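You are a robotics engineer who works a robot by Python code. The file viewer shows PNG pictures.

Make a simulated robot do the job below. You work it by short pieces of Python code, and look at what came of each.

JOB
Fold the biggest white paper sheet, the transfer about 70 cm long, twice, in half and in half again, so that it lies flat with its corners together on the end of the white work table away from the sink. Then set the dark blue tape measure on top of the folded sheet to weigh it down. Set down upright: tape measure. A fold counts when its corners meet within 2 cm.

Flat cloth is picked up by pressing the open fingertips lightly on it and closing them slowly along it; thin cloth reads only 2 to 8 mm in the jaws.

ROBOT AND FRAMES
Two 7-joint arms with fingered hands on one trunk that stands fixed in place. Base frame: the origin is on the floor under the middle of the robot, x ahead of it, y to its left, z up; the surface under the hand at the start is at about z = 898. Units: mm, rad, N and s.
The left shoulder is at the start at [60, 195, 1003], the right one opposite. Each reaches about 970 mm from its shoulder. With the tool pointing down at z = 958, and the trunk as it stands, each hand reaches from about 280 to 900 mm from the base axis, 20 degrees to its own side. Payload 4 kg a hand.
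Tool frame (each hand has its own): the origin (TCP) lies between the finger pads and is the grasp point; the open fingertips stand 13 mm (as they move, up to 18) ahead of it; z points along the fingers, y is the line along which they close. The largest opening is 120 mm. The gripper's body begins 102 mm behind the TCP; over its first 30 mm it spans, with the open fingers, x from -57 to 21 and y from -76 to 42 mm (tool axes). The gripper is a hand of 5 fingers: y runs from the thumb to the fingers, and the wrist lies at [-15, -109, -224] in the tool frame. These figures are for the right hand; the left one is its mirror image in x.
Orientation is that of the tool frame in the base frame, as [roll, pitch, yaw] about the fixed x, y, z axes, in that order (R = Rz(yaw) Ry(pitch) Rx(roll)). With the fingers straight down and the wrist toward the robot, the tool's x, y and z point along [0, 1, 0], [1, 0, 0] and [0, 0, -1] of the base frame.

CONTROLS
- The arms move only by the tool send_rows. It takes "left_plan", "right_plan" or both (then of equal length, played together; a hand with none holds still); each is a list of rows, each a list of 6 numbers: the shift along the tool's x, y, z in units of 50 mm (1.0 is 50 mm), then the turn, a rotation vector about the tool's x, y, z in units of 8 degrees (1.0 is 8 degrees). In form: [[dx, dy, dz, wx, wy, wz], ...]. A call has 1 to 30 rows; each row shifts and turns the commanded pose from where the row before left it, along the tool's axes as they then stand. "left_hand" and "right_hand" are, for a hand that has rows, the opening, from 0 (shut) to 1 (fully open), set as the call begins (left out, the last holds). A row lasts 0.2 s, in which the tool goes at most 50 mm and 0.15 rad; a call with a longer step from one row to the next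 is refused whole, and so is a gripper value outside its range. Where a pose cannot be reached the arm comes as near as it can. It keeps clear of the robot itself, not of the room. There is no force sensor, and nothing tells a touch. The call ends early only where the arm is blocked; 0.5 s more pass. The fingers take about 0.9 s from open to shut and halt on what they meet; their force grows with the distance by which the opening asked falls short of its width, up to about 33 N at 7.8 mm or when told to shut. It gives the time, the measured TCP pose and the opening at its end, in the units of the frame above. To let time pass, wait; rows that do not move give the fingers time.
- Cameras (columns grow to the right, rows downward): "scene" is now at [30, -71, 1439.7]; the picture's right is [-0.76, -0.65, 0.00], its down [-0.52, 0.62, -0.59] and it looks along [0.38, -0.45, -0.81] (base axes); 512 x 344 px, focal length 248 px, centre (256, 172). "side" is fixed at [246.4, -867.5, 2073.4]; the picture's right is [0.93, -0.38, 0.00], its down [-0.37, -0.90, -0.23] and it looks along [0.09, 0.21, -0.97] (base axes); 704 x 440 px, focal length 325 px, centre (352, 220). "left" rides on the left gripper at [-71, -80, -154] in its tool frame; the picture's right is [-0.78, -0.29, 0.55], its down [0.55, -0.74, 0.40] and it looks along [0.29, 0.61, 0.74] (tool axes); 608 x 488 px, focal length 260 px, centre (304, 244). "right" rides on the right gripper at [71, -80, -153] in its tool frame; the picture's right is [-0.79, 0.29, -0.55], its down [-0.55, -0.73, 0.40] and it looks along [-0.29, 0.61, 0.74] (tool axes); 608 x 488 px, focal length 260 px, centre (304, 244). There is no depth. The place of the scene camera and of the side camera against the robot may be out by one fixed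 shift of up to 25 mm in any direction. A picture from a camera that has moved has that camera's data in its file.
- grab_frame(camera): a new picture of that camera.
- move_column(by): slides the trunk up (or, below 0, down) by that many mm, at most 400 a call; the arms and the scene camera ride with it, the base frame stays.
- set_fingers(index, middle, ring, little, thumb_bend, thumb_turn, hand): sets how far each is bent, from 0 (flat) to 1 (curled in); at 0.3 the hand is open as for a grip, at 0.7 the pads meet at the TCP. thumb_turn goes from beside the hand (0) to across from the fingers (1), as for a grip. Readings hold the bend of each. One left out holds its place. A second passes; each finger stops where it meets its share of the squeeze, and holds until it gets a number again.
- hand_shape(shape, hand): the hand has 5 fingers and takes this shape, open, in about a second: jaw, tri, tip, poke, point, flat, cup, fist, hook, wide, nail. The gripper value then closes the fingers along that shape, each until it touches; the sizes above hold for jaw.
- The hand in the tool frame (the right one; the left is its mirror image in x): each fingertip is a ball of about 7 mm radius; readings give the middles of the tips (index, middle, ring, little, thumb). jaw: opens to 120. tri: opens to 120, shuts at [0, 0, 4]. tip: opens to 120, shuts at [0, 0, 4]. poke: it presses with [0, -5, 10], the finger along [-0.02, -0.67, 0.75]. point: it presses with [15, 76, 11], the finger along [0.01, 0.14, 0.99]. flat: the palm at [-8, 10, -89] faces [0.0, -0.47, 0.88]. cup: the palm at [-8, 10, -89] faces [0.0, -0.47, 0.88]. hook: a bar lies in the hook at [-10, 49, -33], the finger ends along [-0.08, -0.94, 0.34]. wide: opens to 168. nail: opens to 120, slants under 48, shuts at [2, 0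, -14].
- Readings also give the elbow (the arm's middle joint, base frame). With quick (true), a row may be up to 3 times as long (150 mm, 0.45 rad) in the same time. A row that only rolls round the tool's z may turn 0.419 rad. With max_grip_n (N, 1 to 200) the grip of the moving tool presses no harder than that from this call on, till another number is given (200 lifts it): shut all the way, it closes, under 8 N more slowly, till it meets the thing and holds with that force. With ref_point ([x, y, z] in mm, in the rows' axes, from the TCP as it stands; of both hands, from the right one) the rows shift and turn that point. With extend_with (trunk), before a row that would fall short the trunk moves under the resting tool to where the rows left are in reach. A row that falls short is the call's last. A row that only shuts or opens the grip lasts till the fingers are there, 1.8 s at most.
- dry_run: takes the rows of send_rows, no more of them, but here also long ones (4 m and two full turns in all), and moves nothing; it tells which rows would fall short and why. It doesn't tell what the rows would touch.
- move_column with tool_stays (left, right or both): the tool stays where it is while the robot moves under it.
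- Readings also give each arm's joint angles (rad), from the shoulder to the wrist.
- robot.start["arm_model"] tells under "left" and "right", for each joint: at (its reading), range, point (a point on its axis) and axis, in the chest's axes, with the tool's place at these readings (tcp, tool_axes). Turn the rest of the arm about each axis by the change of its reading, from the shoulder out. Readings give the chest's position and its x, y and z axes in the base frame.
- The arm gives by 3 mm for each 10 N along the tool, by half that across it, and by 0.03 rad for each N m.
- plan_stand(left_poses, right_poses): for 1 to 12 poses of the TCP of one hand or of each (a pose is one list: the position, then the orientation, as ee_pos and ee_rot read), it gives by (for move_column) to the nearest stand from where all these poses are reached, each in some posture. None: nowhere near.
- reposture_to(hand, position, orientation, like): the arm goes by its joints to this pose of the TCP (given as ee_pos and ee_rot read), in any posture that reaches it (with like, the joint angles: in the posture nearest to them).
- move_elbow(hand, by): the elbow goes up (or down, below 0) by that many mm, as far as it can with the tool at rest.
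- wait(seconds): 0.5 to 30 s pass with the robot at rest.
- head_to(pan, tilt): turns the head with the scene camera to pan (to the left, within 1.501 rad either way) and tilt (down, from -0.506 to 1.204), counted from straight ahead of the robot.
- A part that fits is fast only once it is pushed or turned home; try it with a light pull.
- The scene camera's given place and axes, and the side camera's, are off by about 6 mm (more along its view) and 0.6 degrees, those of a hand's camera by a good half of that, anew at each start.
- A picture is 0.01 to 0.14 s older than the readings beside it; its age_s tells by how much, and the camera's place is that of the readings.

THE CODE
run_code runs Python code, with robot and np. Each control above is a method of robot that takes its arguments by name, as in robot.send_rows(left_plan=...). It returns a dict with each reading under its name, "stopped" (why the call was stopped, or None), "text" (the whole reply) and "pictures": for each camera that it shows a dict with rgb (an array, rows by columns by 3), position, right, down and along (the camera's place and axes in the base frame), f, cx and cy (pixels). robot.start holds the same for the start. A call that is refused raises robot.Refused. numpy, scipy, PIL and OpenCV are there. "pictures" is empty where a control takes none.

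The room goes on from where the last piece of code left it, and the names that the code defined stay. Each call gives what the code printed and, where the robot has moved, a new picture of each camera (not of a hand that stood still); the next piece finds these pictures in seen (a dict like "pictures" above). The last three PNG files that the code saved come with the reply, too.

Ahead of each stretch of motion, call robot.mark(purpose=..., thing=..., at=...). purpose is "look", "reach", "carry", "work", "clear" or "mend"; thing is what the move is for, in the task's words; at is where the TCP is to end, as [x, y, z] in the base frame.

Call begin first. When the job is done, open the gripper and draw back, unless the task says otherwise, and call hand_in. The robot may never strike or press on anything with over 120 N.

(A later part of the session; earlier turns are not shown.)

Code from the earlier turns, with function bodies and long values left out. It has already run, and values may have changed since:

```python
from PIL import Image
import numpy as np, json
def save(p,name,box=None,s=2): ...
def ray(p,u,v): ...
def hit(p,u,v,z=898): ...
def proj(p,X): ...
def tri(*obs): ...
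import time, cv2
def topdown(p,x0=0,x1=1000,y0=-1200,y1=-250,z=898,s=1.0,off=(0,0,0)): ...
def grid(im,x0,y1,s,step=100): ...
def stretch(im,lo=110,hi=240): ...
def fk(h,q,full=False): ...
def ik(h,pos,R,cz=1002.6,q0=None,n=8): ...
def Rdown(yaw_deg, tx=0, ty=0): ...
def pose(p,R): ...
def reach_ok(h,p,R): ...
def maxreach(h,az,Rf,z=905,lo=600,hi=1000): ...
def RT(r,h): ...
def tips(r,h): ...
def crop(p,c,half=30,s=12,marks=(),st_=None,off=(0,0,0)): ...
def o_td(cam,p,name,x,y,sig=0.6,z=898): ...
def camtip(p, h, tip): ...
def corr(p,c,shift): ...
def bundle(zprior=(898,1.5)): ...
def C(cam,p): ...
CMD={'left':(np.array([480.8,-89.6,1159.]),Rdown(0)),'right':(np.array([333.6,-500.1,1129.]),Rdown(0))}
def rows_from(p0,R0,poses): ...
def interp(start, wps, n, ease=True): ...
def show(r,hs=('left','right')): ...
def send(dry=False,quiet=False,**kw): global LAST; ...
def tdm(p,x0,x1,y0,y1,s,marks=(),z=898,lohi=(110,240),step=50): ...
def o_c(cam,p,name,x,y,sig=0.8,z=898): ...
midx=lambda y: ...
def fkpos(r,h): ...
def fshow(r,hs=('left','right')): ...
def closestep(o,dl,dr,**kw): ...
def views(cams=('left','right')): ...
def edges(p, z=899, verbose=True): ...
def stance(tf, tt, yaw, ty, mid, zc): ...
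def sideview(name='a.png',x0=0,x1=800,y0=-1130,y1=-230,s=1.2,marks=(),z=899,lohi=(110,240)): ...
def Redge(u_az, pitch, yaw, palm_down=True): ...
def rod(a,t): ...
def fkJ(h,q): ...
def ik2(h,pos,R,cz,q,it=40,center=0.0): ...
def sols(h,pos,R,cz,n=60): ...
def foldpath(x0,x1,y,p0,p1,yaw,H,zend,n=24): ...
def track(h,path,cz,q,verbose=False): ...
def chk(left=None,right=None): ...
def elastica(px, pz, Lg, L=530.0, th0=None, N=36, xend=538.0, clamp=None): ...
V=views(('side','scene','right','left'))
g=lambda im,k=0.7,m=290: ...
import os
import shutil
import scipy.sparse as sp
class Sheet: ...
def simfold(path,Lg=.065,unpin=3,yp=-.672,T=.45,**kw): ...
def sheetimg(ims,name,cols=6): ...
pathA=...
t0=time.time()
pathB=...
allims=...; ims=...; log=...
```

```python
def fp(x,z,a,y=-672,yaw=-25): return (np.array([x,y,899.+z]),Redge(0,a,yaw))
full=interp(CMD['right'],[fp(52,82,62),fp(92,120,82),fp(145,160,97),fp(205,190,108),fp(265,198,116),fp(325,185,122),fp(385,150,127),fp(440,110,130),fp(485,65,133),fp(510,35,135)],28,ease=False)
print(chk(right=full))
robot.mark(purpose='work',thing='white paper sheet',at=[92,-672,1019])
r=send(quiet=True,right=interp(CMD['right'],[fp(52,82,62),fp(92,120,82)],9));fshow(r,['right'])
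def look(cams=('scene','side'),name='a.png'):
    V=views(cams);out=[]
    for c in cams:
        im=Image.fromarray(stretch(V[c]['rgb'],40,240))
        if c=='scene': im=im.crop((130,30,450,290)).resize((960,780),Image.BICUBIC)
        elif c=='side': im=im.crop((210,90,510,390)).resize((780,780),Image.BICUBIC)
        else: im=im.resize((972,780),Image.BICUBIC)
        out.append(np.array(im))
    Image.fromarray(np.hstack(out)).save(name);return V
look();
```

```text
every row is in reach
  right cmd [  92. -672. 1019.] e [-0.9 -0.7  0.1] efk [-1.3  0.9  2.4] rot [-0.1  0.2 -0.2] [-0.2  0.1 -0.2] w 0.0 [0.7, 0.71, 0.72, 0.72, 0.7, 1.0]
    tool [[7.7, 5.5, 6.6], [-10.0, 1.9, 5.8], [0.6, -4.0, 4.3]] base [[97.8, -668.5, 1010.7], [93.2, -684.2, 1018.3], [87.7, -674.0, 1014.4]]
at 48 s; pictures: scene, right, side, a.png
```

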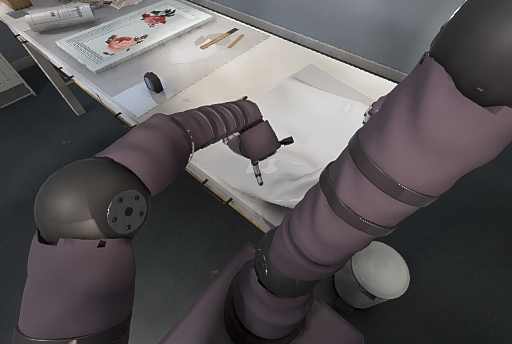

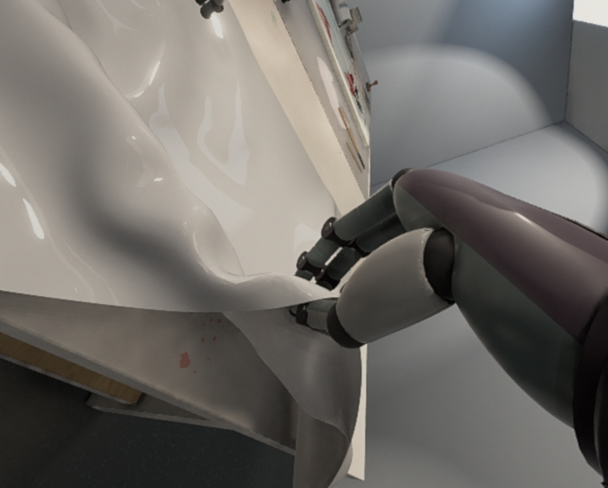

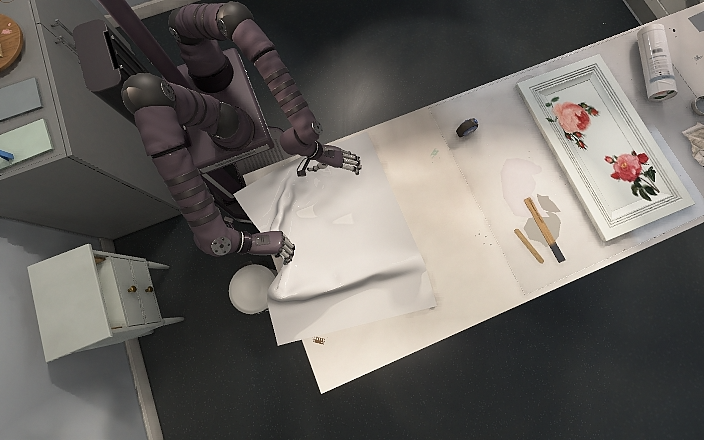

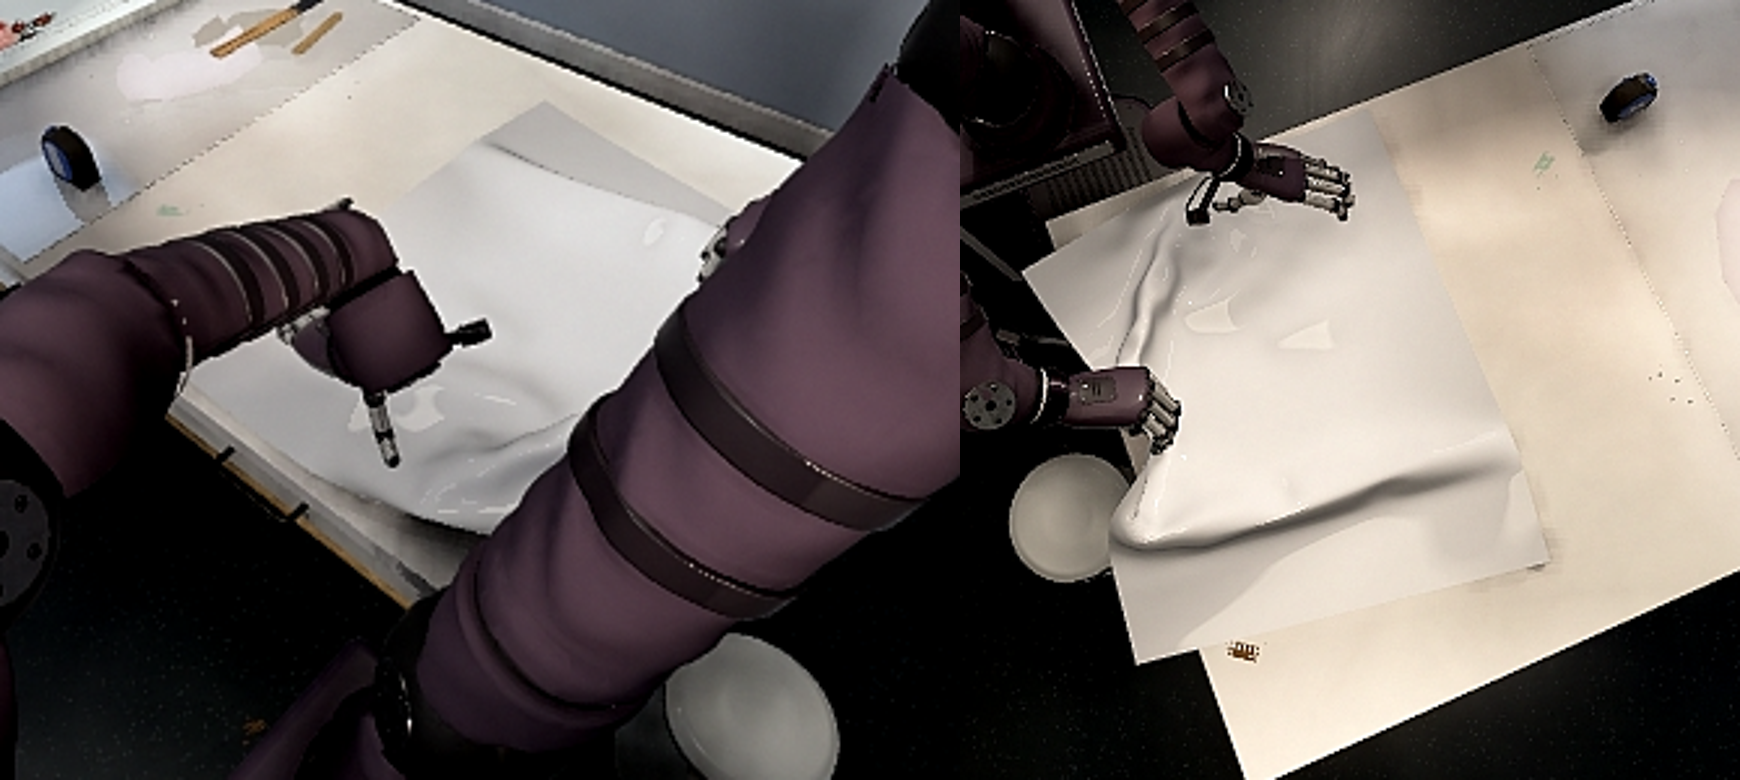

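```python
V=views(('side','scene','right','left'));V2=V
Image.fromarray(tdm(C('side',V['side']),-120,600,-1080,-280,1.5,z=899,step=100,lohi=(140,235))).save('a.png')
Image.fromarray(stretch(V['right']['rgb'],30,220)).crop((0,0,420,488)).resize((1050,1220),Image.BICUBIC).save('b.png')
Image.fromarray(stretch(V['left']['rgb'],110,225)).resize((1216,976),Image.BICUBIC).save('c.png')
```

```text
at 48 s; pictures: a.png, b.png, c.png
```

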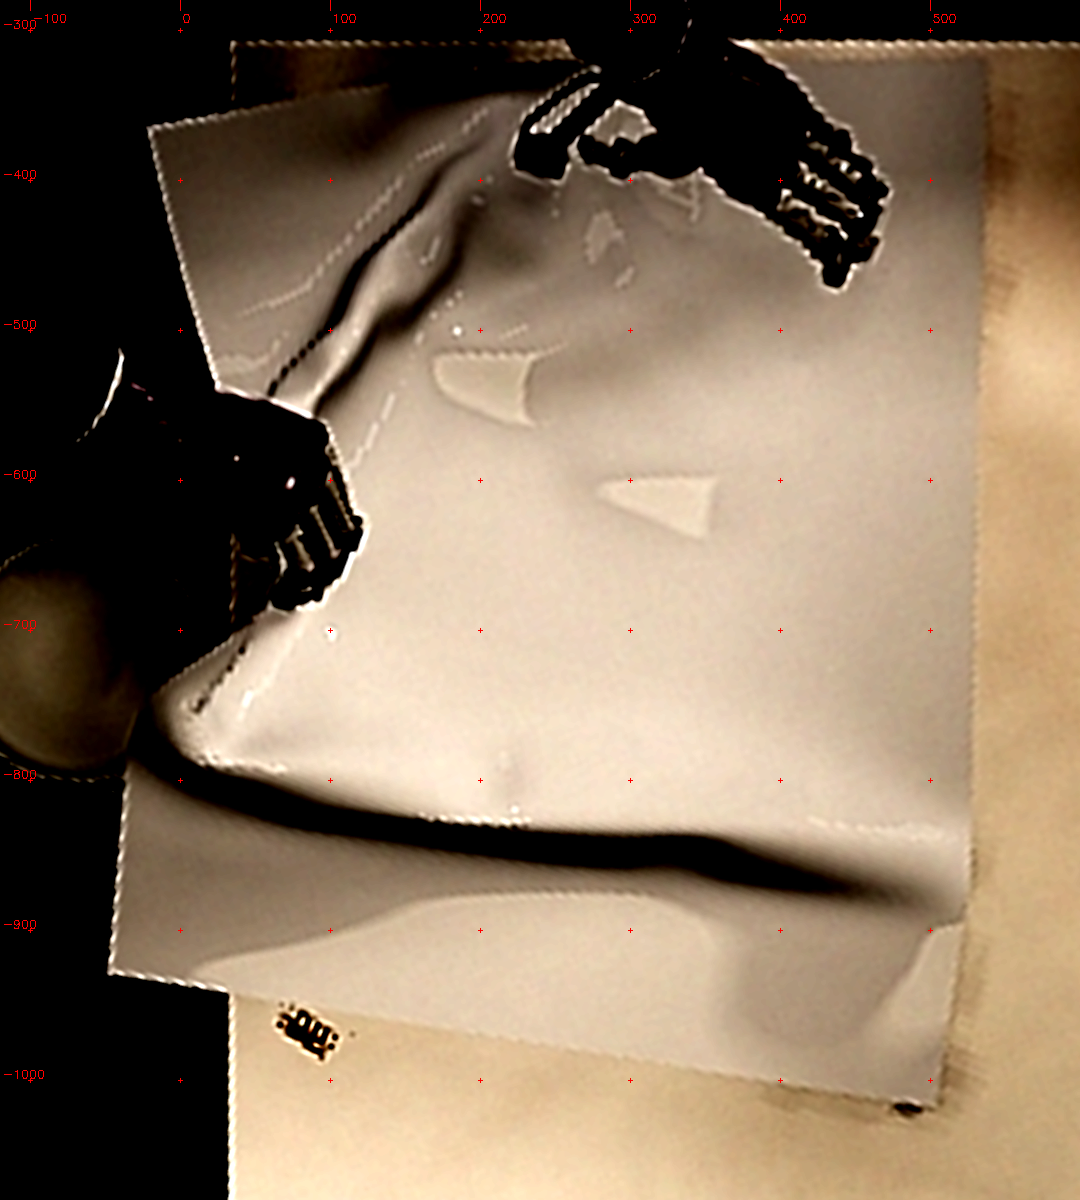

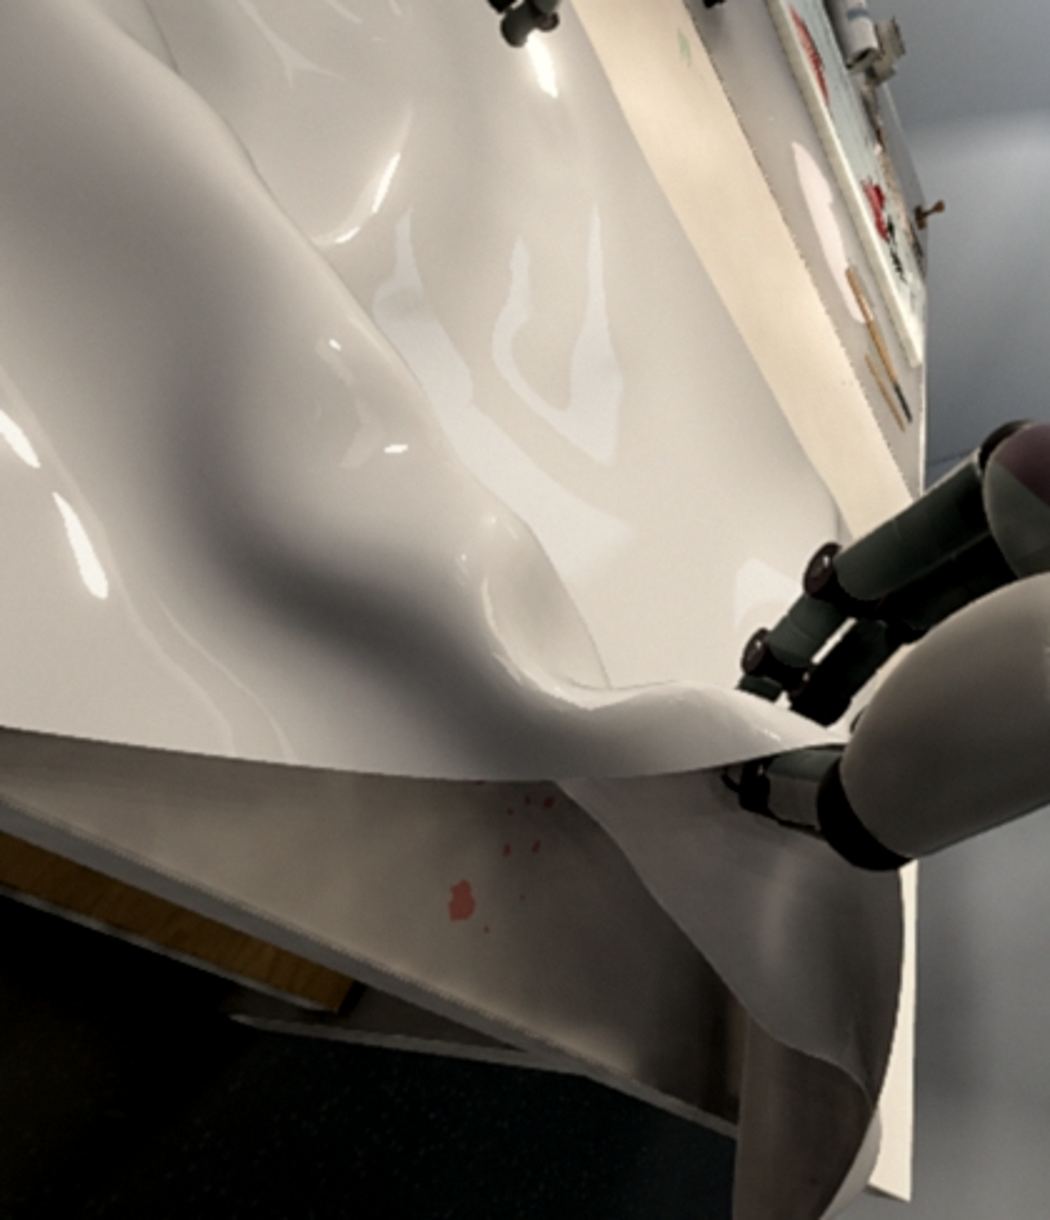

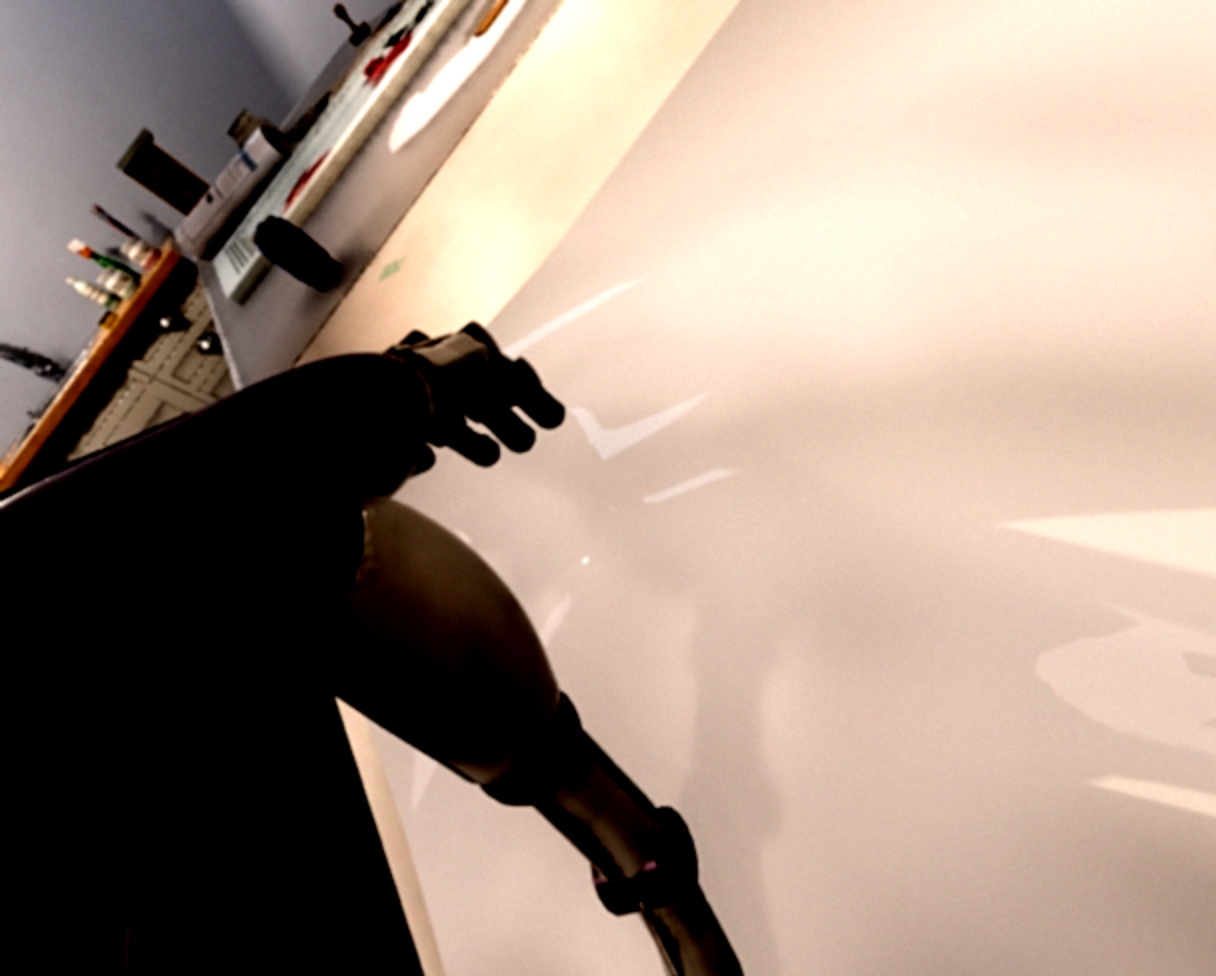

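```python
import inspect
class Sheet2(Sheet):
    def __init__(s,W=.559,H=.698,nx=9,ny=11,Lg=.04,mu=.35,x0=-.018,y0=-1.02,rho=.09,k=200.,diag=1,ks=1.0):
        s.nx,s.ny,s.mu=nx,ny,mu
        X,Y=np.meshgrid(np.linspace(0,W,nx),np.linspace(0,H,ny),indexing='ij');s.U=np.stack([X+x0,Y+y0,0*X],-1).reshape(-1,3);n=nx*ny
        T=[];I=lambda i,j:i*ny+j
        for i in range(nx-1):
            for j in range(ny-1):
                a,b,c,d=I(i,j),I(i+1,j),I(i+1,j+1),I(i,j+1);T+=[(a,b,c),(a,c,d)] if (diag==1 or (diag==0 and (i+j)%2)) else [(a,b,d),(b,c,d)]
        s.T=np.array(T);E={}
        for t in T:
            for q in range(3): E.setdefault(tuple(sorted((t[q],t[(q+1)%3]))),[]).append(t[(q+2)%3])
        e=np.array(list(E));s.G=sp.csr_matrix((np.r_[np.ones(len(e)),-np.ones(len(e))],(np.r_[np.arange(len(e)),np.arange(len(e))],np.r_[e[:,0],e[:,1]])),(len(e),n));s.GT=s.G.T.tocsr()
        d=s.G@s.U;s.L0=np.linalg.norm(d,axis=1)[:,None];s.k=k*np.where(np.abs(d[:,:1]*d[:,1:2])>1e-9,ks,1.)
        A=W*H/len(T);s.m=np.full((n,1),rho*W*H/n)
        Q=np.zeros((n,n));D=rho*9.81*Lg**3;U=s.U
        cot=lambda a,b:a@b/np.linalg.norm(np.cross(a,b))
        for (a,b),o in E.items():
            if len(o)<2: continue
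            c,d=o;e0=U[b]-U[a];c1,c2,c3,c4=cot(e0,U[c]-U[a]),cot(e0,U[d]-U[a]),cot(-e0,U[c]-U[b]),cot(-e0,U[d]-U[b])
            K=np.array([c3+c4,c1+c2,-c1-c3,-c2-c4]);Q[np.ix_([a,b,c,d],[a,b,c,d])]+=np.outer(K,K)/(2*A)
        w=(U[:,0]**2/2);Q*=D*W*H*(nx-2)/(nx-1)/(w@Q@w);s.Q=sp.csr_matrix(Q);s.x=U.copy();s.v=0*U
def simfold(path,unpin=3,yp=-.672,T=.45,**kw):
    s=Sheet2(**kw);mats=[(.012,yp+.010),(.012,yp-.010),(-.012,yp)];pins=[(.271,-.383),(.436,-.458)]
    Wm=np.array([s.bary(np.array(p)) for p in mats+pins]);prev=np.array([12,0,0.]);ims=[];log=[]
    for i,q in enumerate(path):
        q=np.array(q,float);n=5 if i<unpin else 3
        def f(t):
            x,z,a=prev+(q-prev)*t;a=np.radians(a)
            return np.array([[x/1e3,yp+.01,z/1e3],[x/1e3,yp-.01,z/1e3],[x/1e3-.024*np.cos(a),yp,z/1e3+.024*np.sin(a)]]+[[*p,0] for p in pins])[:n]
        s.run(Wm[:n],f,T,kp=np.array([150,150,8,150,150.])[:n,None],dt=3e-4);prev=q;ims.append(s.draw())
        log.append(np.round(s.x[[0,s.ny-1,-s.ny,-1]]*1e3).astype(int).tolist())
    return s,ims,log
pathC=[(26,48,25),(54,78,55),(93,115,78),(145,160,97),(205,190,110),(265,198,120),(325,185,130),(385,150,137),(440,110,143),(485,65,148),(510,30,150)]
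allims=[]
print('seen: D(-47,-928) A(-21,-365) C(505,-1018)')
for kw in [dict(nx=9,ny=11,Lg=.03,diag=1),dict(nx=9,ny=11,Lg=.03,diag=-1),dict(nx=9,ny=11,Lg=.045,diag=1),dict(nx=9,ny=11,Lg=.045,diag=-1),dict(nx=11,ny=13,Lg=.02,diag=1)]:
    s,ims,log=simfold(pathC,T=.6,**kw);allims+=[ims[i] for i in (0,2,4,6,8,10)];print(kw,log[2][:3],log[-1])
sheetimg(allims,'a.png')
```

```text
seen: D(-47,-928) A(-21,-365) C(505,-1018)
{'nx': 9, 'ny': 11, 'Lg': 0.03, 'diag': 1} [[-5, -991, 42], [11, -399, -4], [540, -1020, 0]] [[543, -1017, 0], [380, -480, 0], [543, -1016, 0], [536, -318, 0]]
{'nx': 9, 'ny': 11, 'Lg': 0.03, 'diag': -1} [[-1, -952, -4], [9, -332, 97], [546, -1019, 0]] [[333, -812, 0], [540, -324, 0], [547, -1020, 0], [539, -322, 0]]
{'nx': 9, 'ny': 11, 'Lg': 0.045, 'diag': 1} [[-5, -1000, 68], [-1, -381, -4], [541, -1020, 0]] [[542, -1018, 0], [545, -325, 0], [542, -1019, 0], [544, -322, 0]]
{'nx': 9, 'ny': 11, 'Lg': 0.045, 'diag': -1} [[-4, -966, -4], [10, -332, 95], [547, -1018, 0]] [[335, -813, 0], [537, -323, 0], [549, -1019, 0], [536, -322, 0]]
{'nx': 11, 'ny': 13, 'Lg': 0.02, 'diag': 1} [[8, -998, 50], [3, -399, -4], [539, -1021, 0]] [[555, -1013, 0], [244, -584, 0], [554, -1032, 0], [571, -334, 0]]
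at 48 s; pictures: a.png
```

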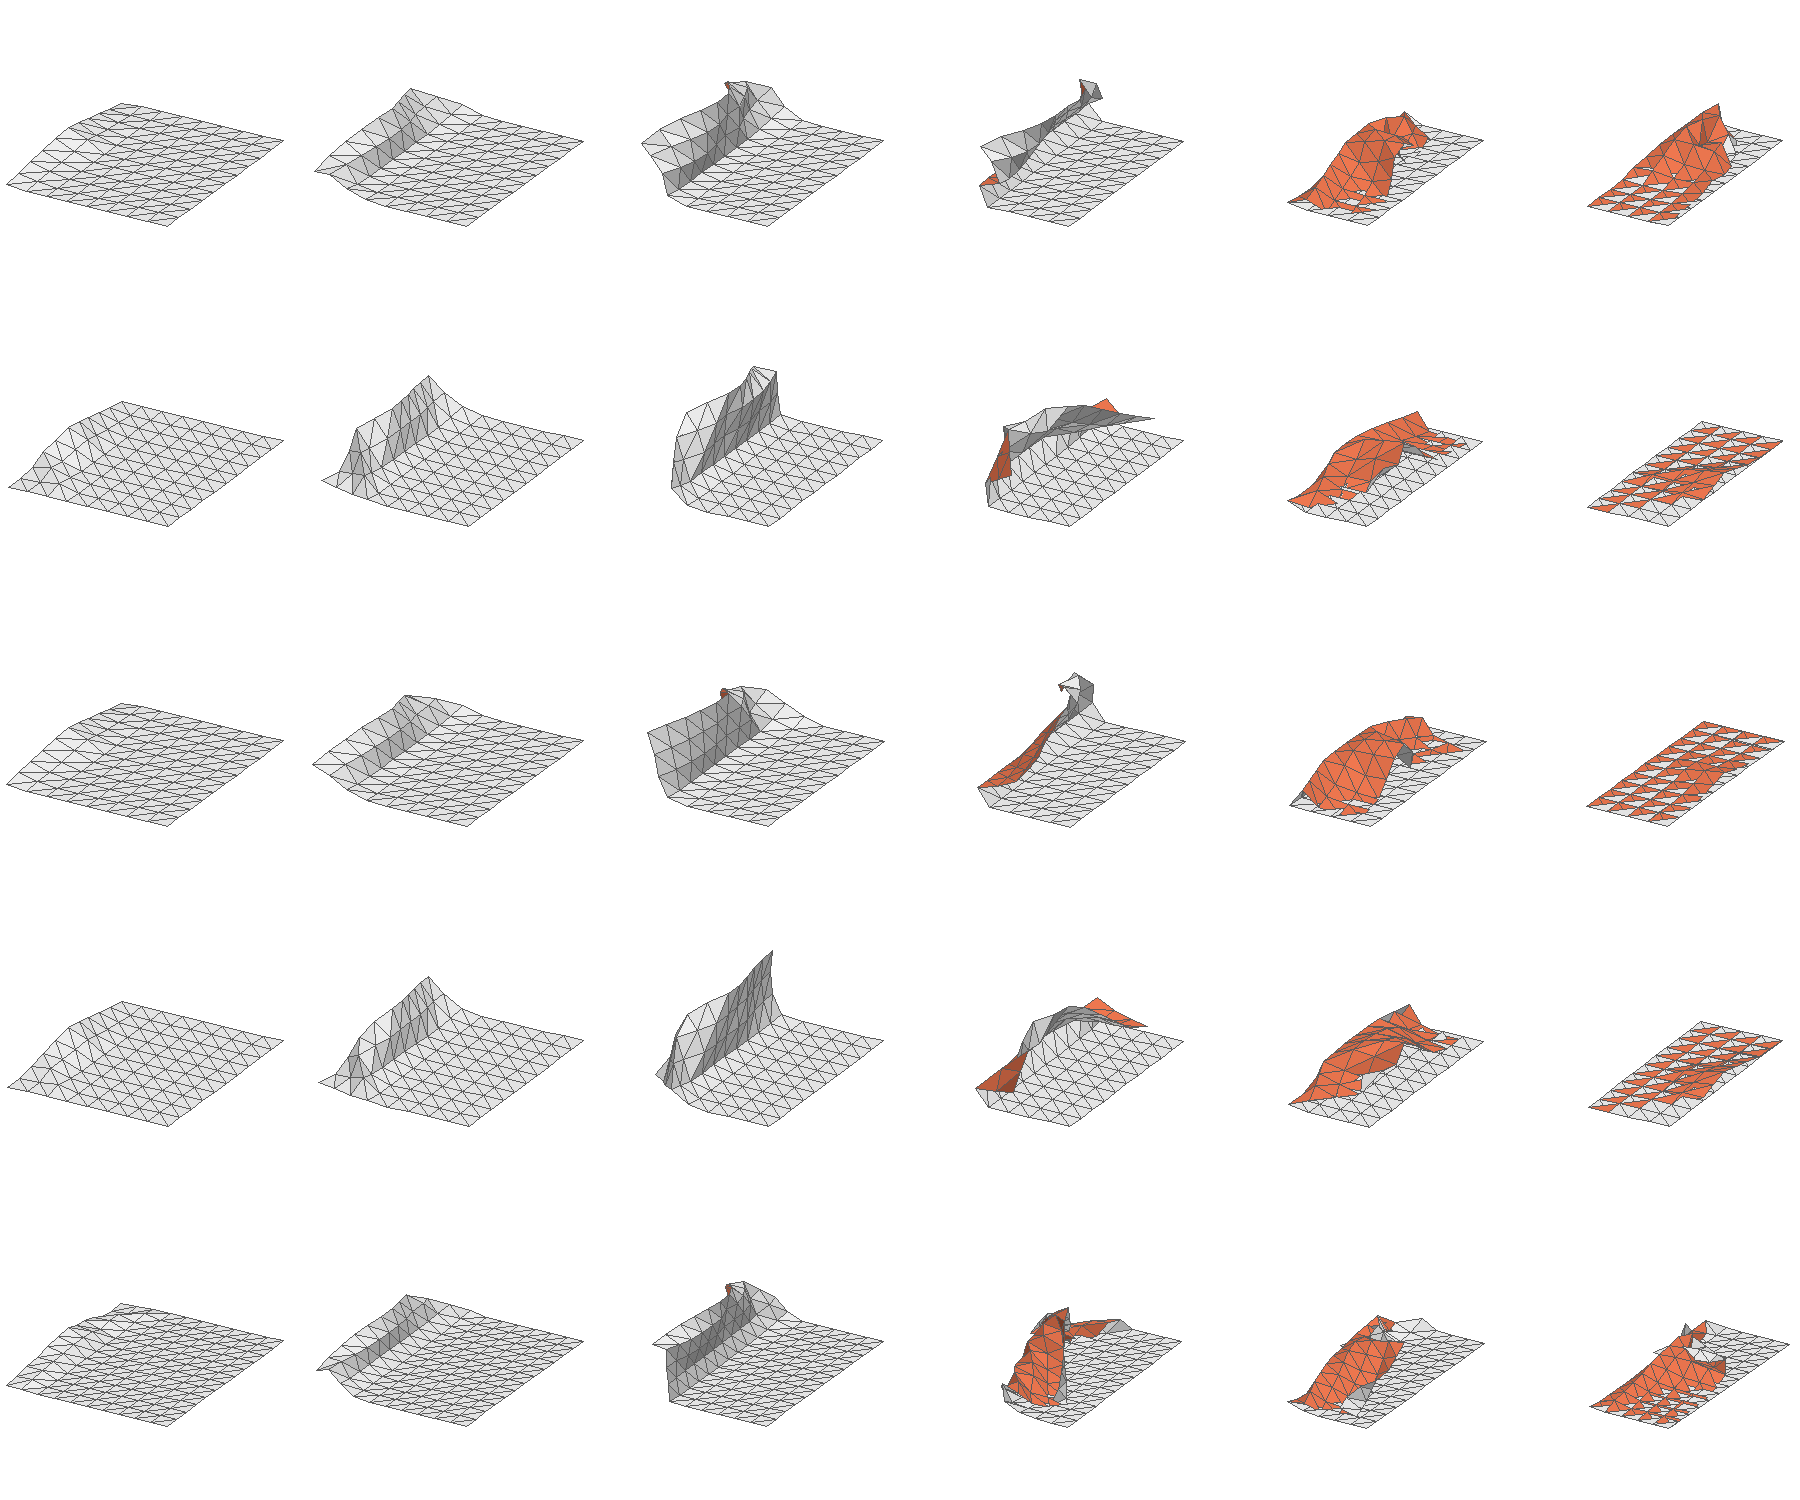

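```python
def simfold(path,unpin=3,yp=-.672,T=.45,dt=1.2e-4,kt=8,pins=[(.271,-.383),(.436,-.458)],xp=.012,**kw):
    s=Sheet2(**kw);mats=[(xp,yp+.010),(xp,yp-.010),(xp-.024,yp)]
    Wm=np.array([s.bary(np.array(p)) for p in mats+pins]);prev=np.array([xp*1e3,0,0.]);ims=[];log=[]
    for i,q in enumerate(path):
        q=np.array(q,float);n=3+len(pins) if i<unpin else 3
        def f(t):
            x,z,a=prev+(q-prev)*t;a=np.radians(a)
            return np.array([[x/1e3,yp+.01,z/1e3],[x/1e3,yp-.01,z/1e3],[x/1e3-.024*np.cos(a),yp,z/1e3+.024*np.sin(a)]]+[[*p,0] for p in pins])[:n]
        s.run(Wm[:n],f,T,kp=np.array([1000,1000,kt]+[2000.]*len(pins))[:n,None],dt=dt);prev=q;ims.append(s.draw())
        log.append(np.round(s.x[[0,s.ny-1,-s.ny,-1]]*1e3).astype(int).tolist())
    return s,ims,log
pathD=[(12,25,5),(19,49,15),(50,78,45),(90,115,65)]
allims=[]
print('seen1: D(-27,-1005) A(-27,-330) C(530,-1020); seen2: D(-47,-928) A(-21,-365) C(505,-1018)')
for kw in [dict(nx=9,ny=11,Lg=.07,diag=1),dict(nx=9,ny=11,Lg=.07,diag=-1),dict(nx=9,ny=11,Lg=.045,diag=1),dict(nx=9,ny=11,Lg=.045,diag=-1),dict(nx=9,ny=11,Lg=.05,diag=0),dict(nx=12,ny=15,Lg=.06,diag=-1)]:
    s,ims,log=simfold(pathD,unpin=9,T=.6,k=5000. if kw['nx']<10 else 2500.,mu=.3,**kw);allims+=[ims[i] for i in (1,2,3)];print(kw,log[1][:3],log[-1][:3])
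sheetimg(allims,'a.png')
```

```text
seen1: D(-27,-1005) A(-27,-330) C(530,-1020); seen2: D(-47,-928) A(-21,-365) C(505,-1018)
{'nx': 9, 'ny': 11, 'Lg': 0.07, 'diag': 1} [[-20, -1017, 12], [-18, -327, -4], [538, -1020, 0]] [[-34, -976, 60], [58, -489, 4], [510, -1021, 0]]
{'nx': 9, 'ny': 11, 'Lg': 0.07, 'diag': -1} [[-17, -1015, -4], [-19, -325, 7], [542, -1019, 0]] [[-3, -960, -3], [27, -328, 124], [543, -1019, 0]]
{'nx': 9, 'ny': 11, 'Lg': 0.045, 'diag': 1} [[-24, -1014, -1], [-17, -328, -4], [535, -1021, 0]] [[-26, -982, 82], [-5, -368, -4], [473, -1025, 0]]
{'nx': 9, 'ny': 11, 'Lg': 0.045, 'diag': -1} [[-16, -1015, -4], [-18, -327, -4], [542, -1019, 0]] [[-9, -966, -4], [1, -357, 16], [538, -1020, 0]]
{'nx': 9, 'ny': 11, 'Lg': 0.05, 'diag': 0} [[-17, -1014, -4], [-16, -331, -4], [540, -1020, 0]] [[53, -993, 13], [2, -388, -4], [529, -1021, 0]]
{'nx': 12, 'ny': 15, 'Lg': 0.06, 'diag': -1} [[-18, -1015, -4], [-19, -327, -4], [541, -1019, 0]] [[-7, -970, -4], [45, -324, 130], [542, -1020, 0]]
at 48 s; pictures: a.png
```

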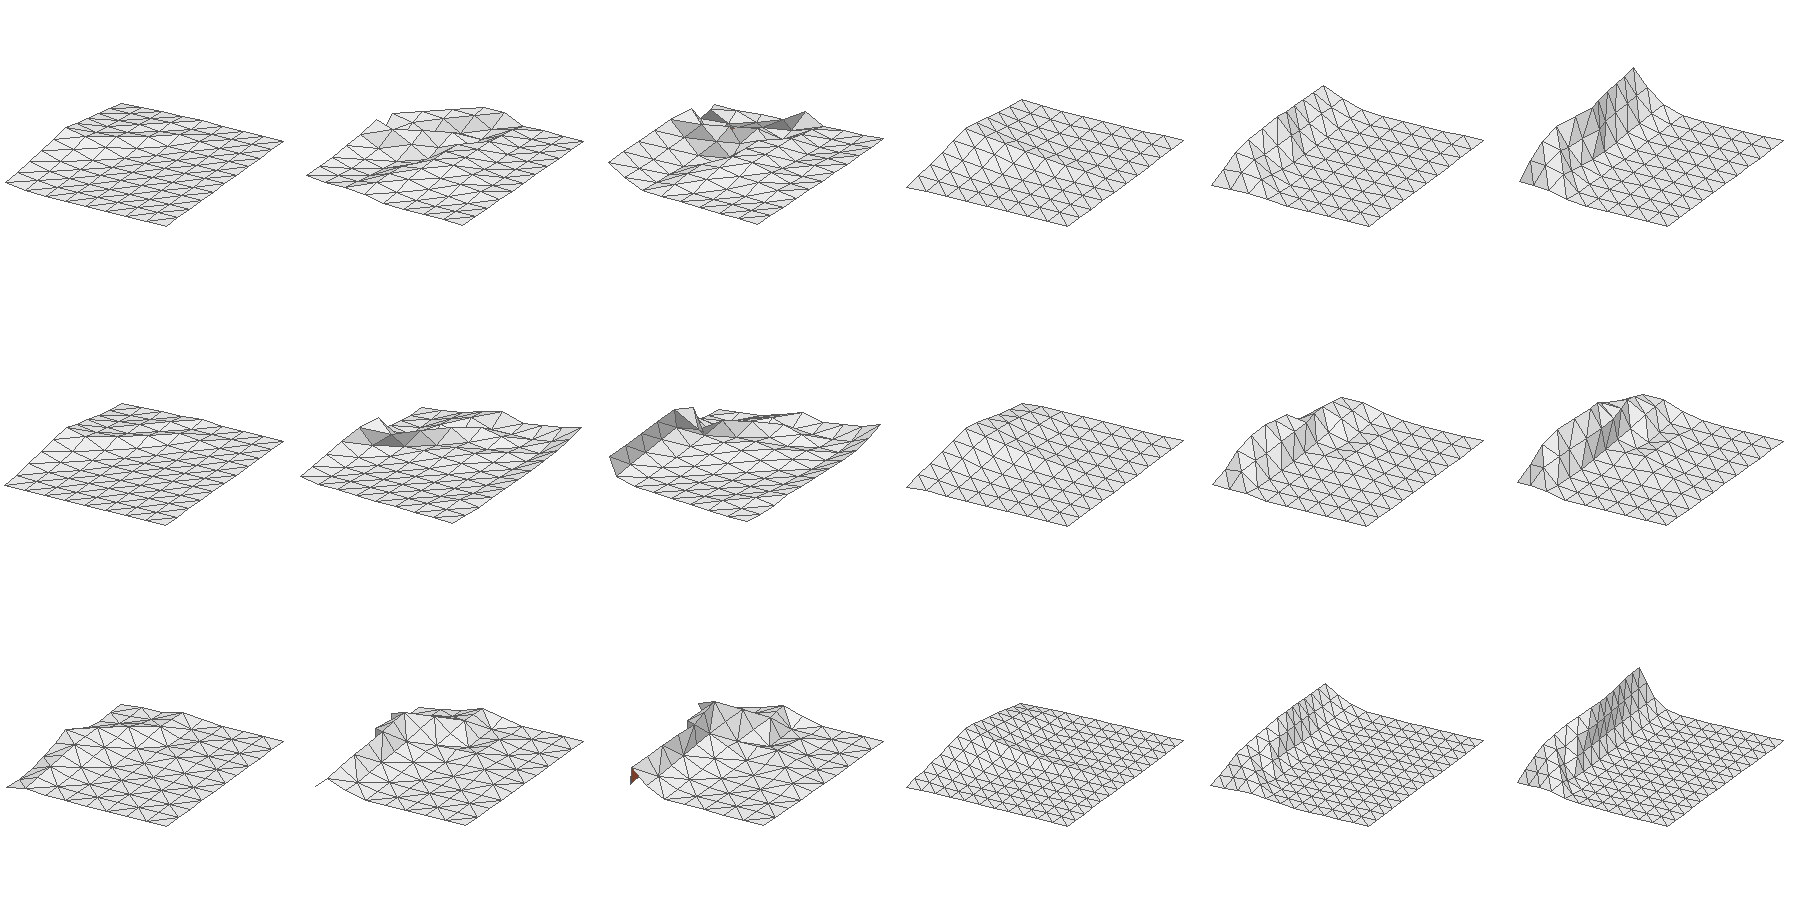

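```python
robot.mark(purpose='mend',thing='white paper sheet',at=[12,-672,902])
r=send(quiet=True,right=interp(CMD['right'],[fp(52,82,60),fp(24,48,36),fp(12,3,15)],12));fshow(r,['right'])
V=look(('scene','right'),'b.png')
sideview(x0=-120,x1=600,y0=-1080,y1=-280,s=1.3,lohi=(140,235));
```

```text
right cmd [  12. -672.  902.] e [0.2 1.2 2. ] efk [-1.4  1.9  2.3] rot [-0.2  0.2  0.1] [-0.1  0.   0.1] w 0.0 [0.7, 0.71, 0.72, 0.72, 0.7, 1.0]
    tool [[6.9, 4.8, 5.1], [-10.4, 1.1, 6.1], [1.4, -4.9, 3.4]] base [[20.7, -666.7, 906.7], [13.6, -682.8, 904.8], [14.5, -671.0, 898.3]]
at 52 s; pictures: scene, right, side, b.png, a.png
```

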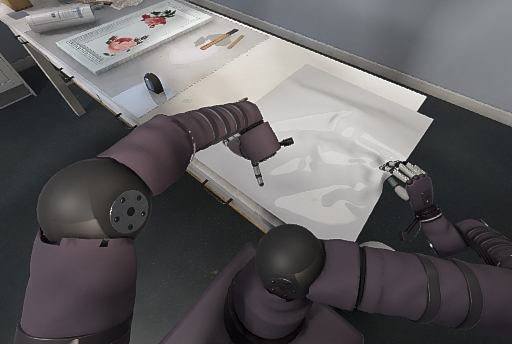

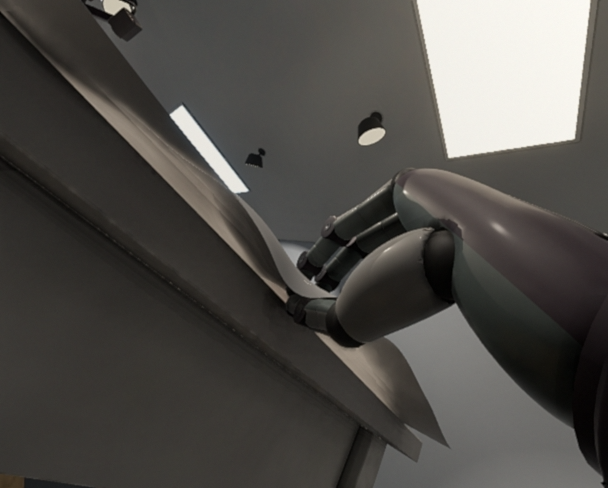

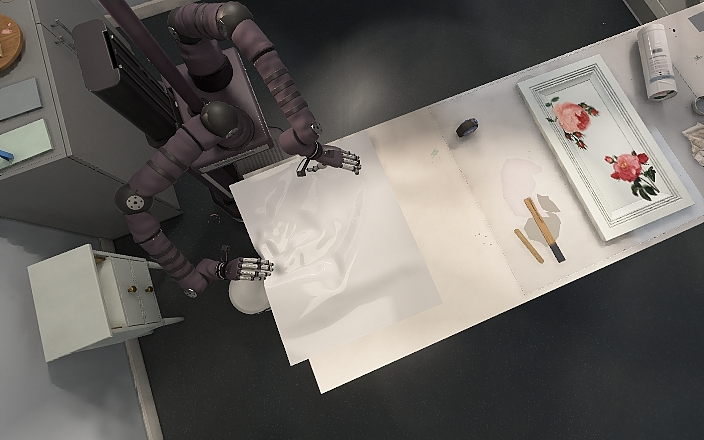

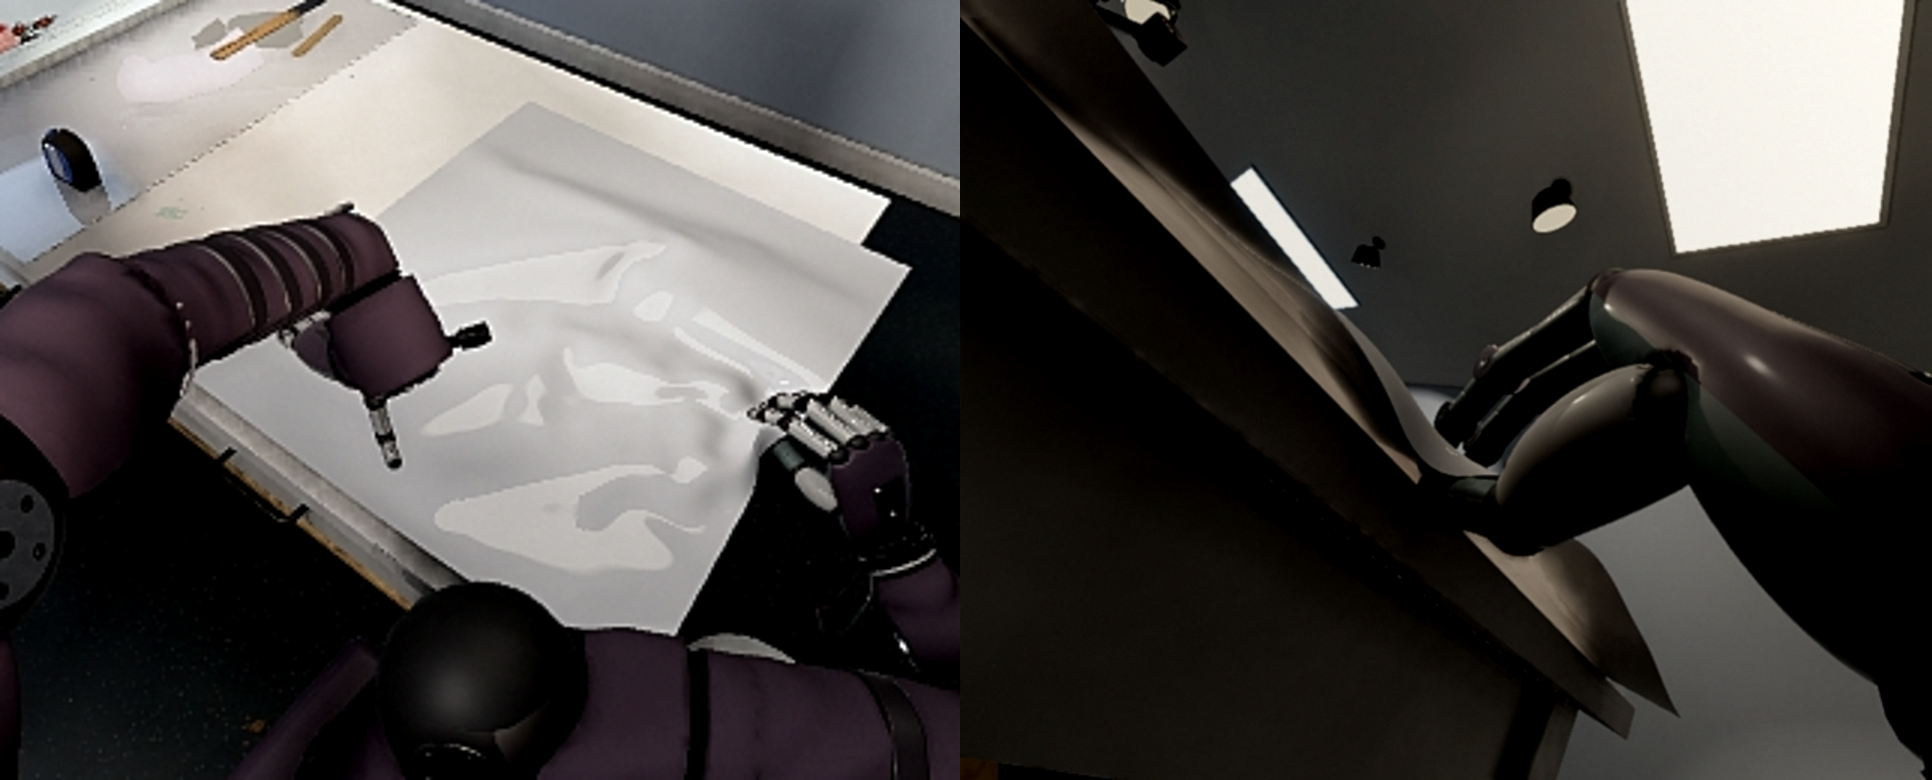

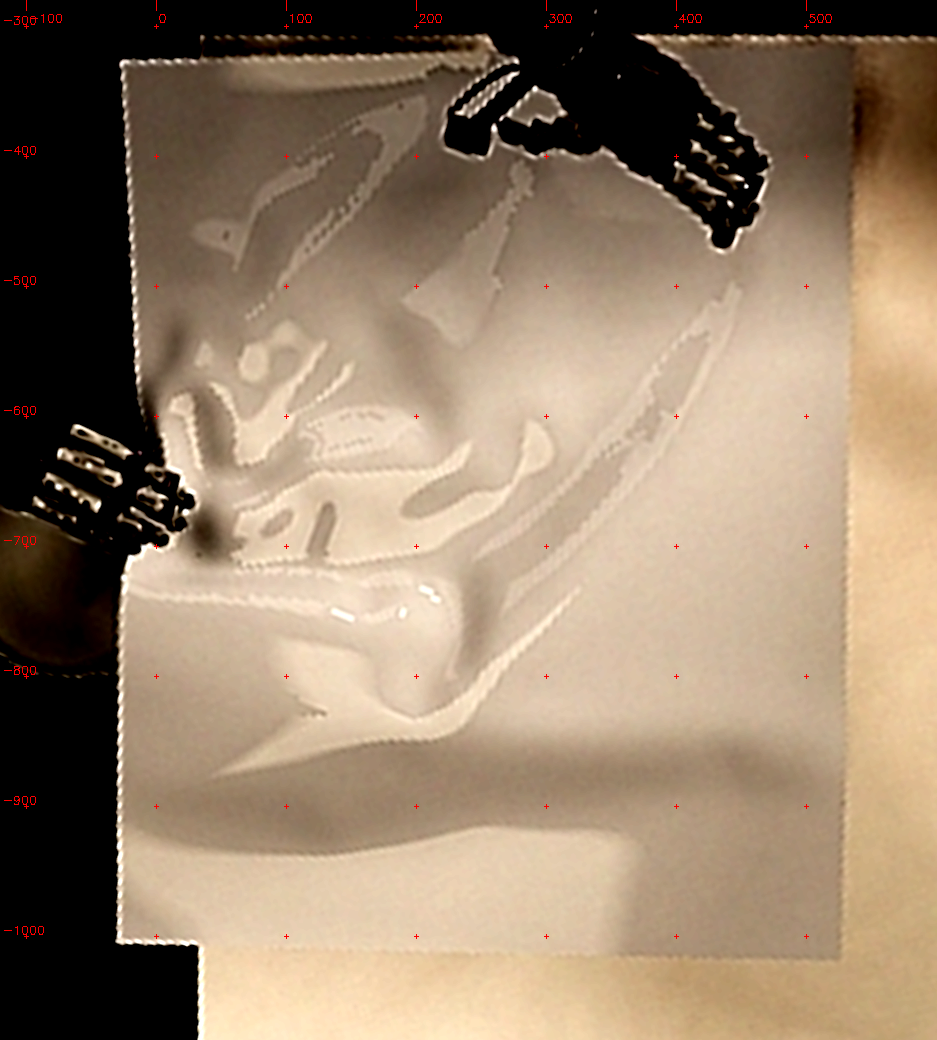

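```python
r=send(quiet=True,right=[fp(11,0,15)]*4,right_hand=0.25);fshow(r,['right'])
r=robot.wait(seconds=1.0);LAST=r
V=look(('scene','right'),'b.png')
sideview(x0=-120,x1=600,y0=-1080,y1=-280,s=1.3,lohi=(140,235));
```

```text
right cmd [  11. -672.  899.] e [-0.5  0.3  0.6] efk [-1.7  1.9  1. ] rot [ 0.2 -0.1  0.1] [ 0.1 -0.   0.1] w 40.3 [0.56, 0.56, 0.56, 0.56, 0.56, 1.0]
    tool [[5.7, 28.1, 5.6], [-11.2, 28.1, 4.6], [-0.5, -29.0, 3.5]] base [[25.1, -669.0, 924.8], [17.3, -683.9, 926.9], [5.8, -673.6, 870.8]]
at 54 s; pictures: scene, right, side, b.png, a.png
```

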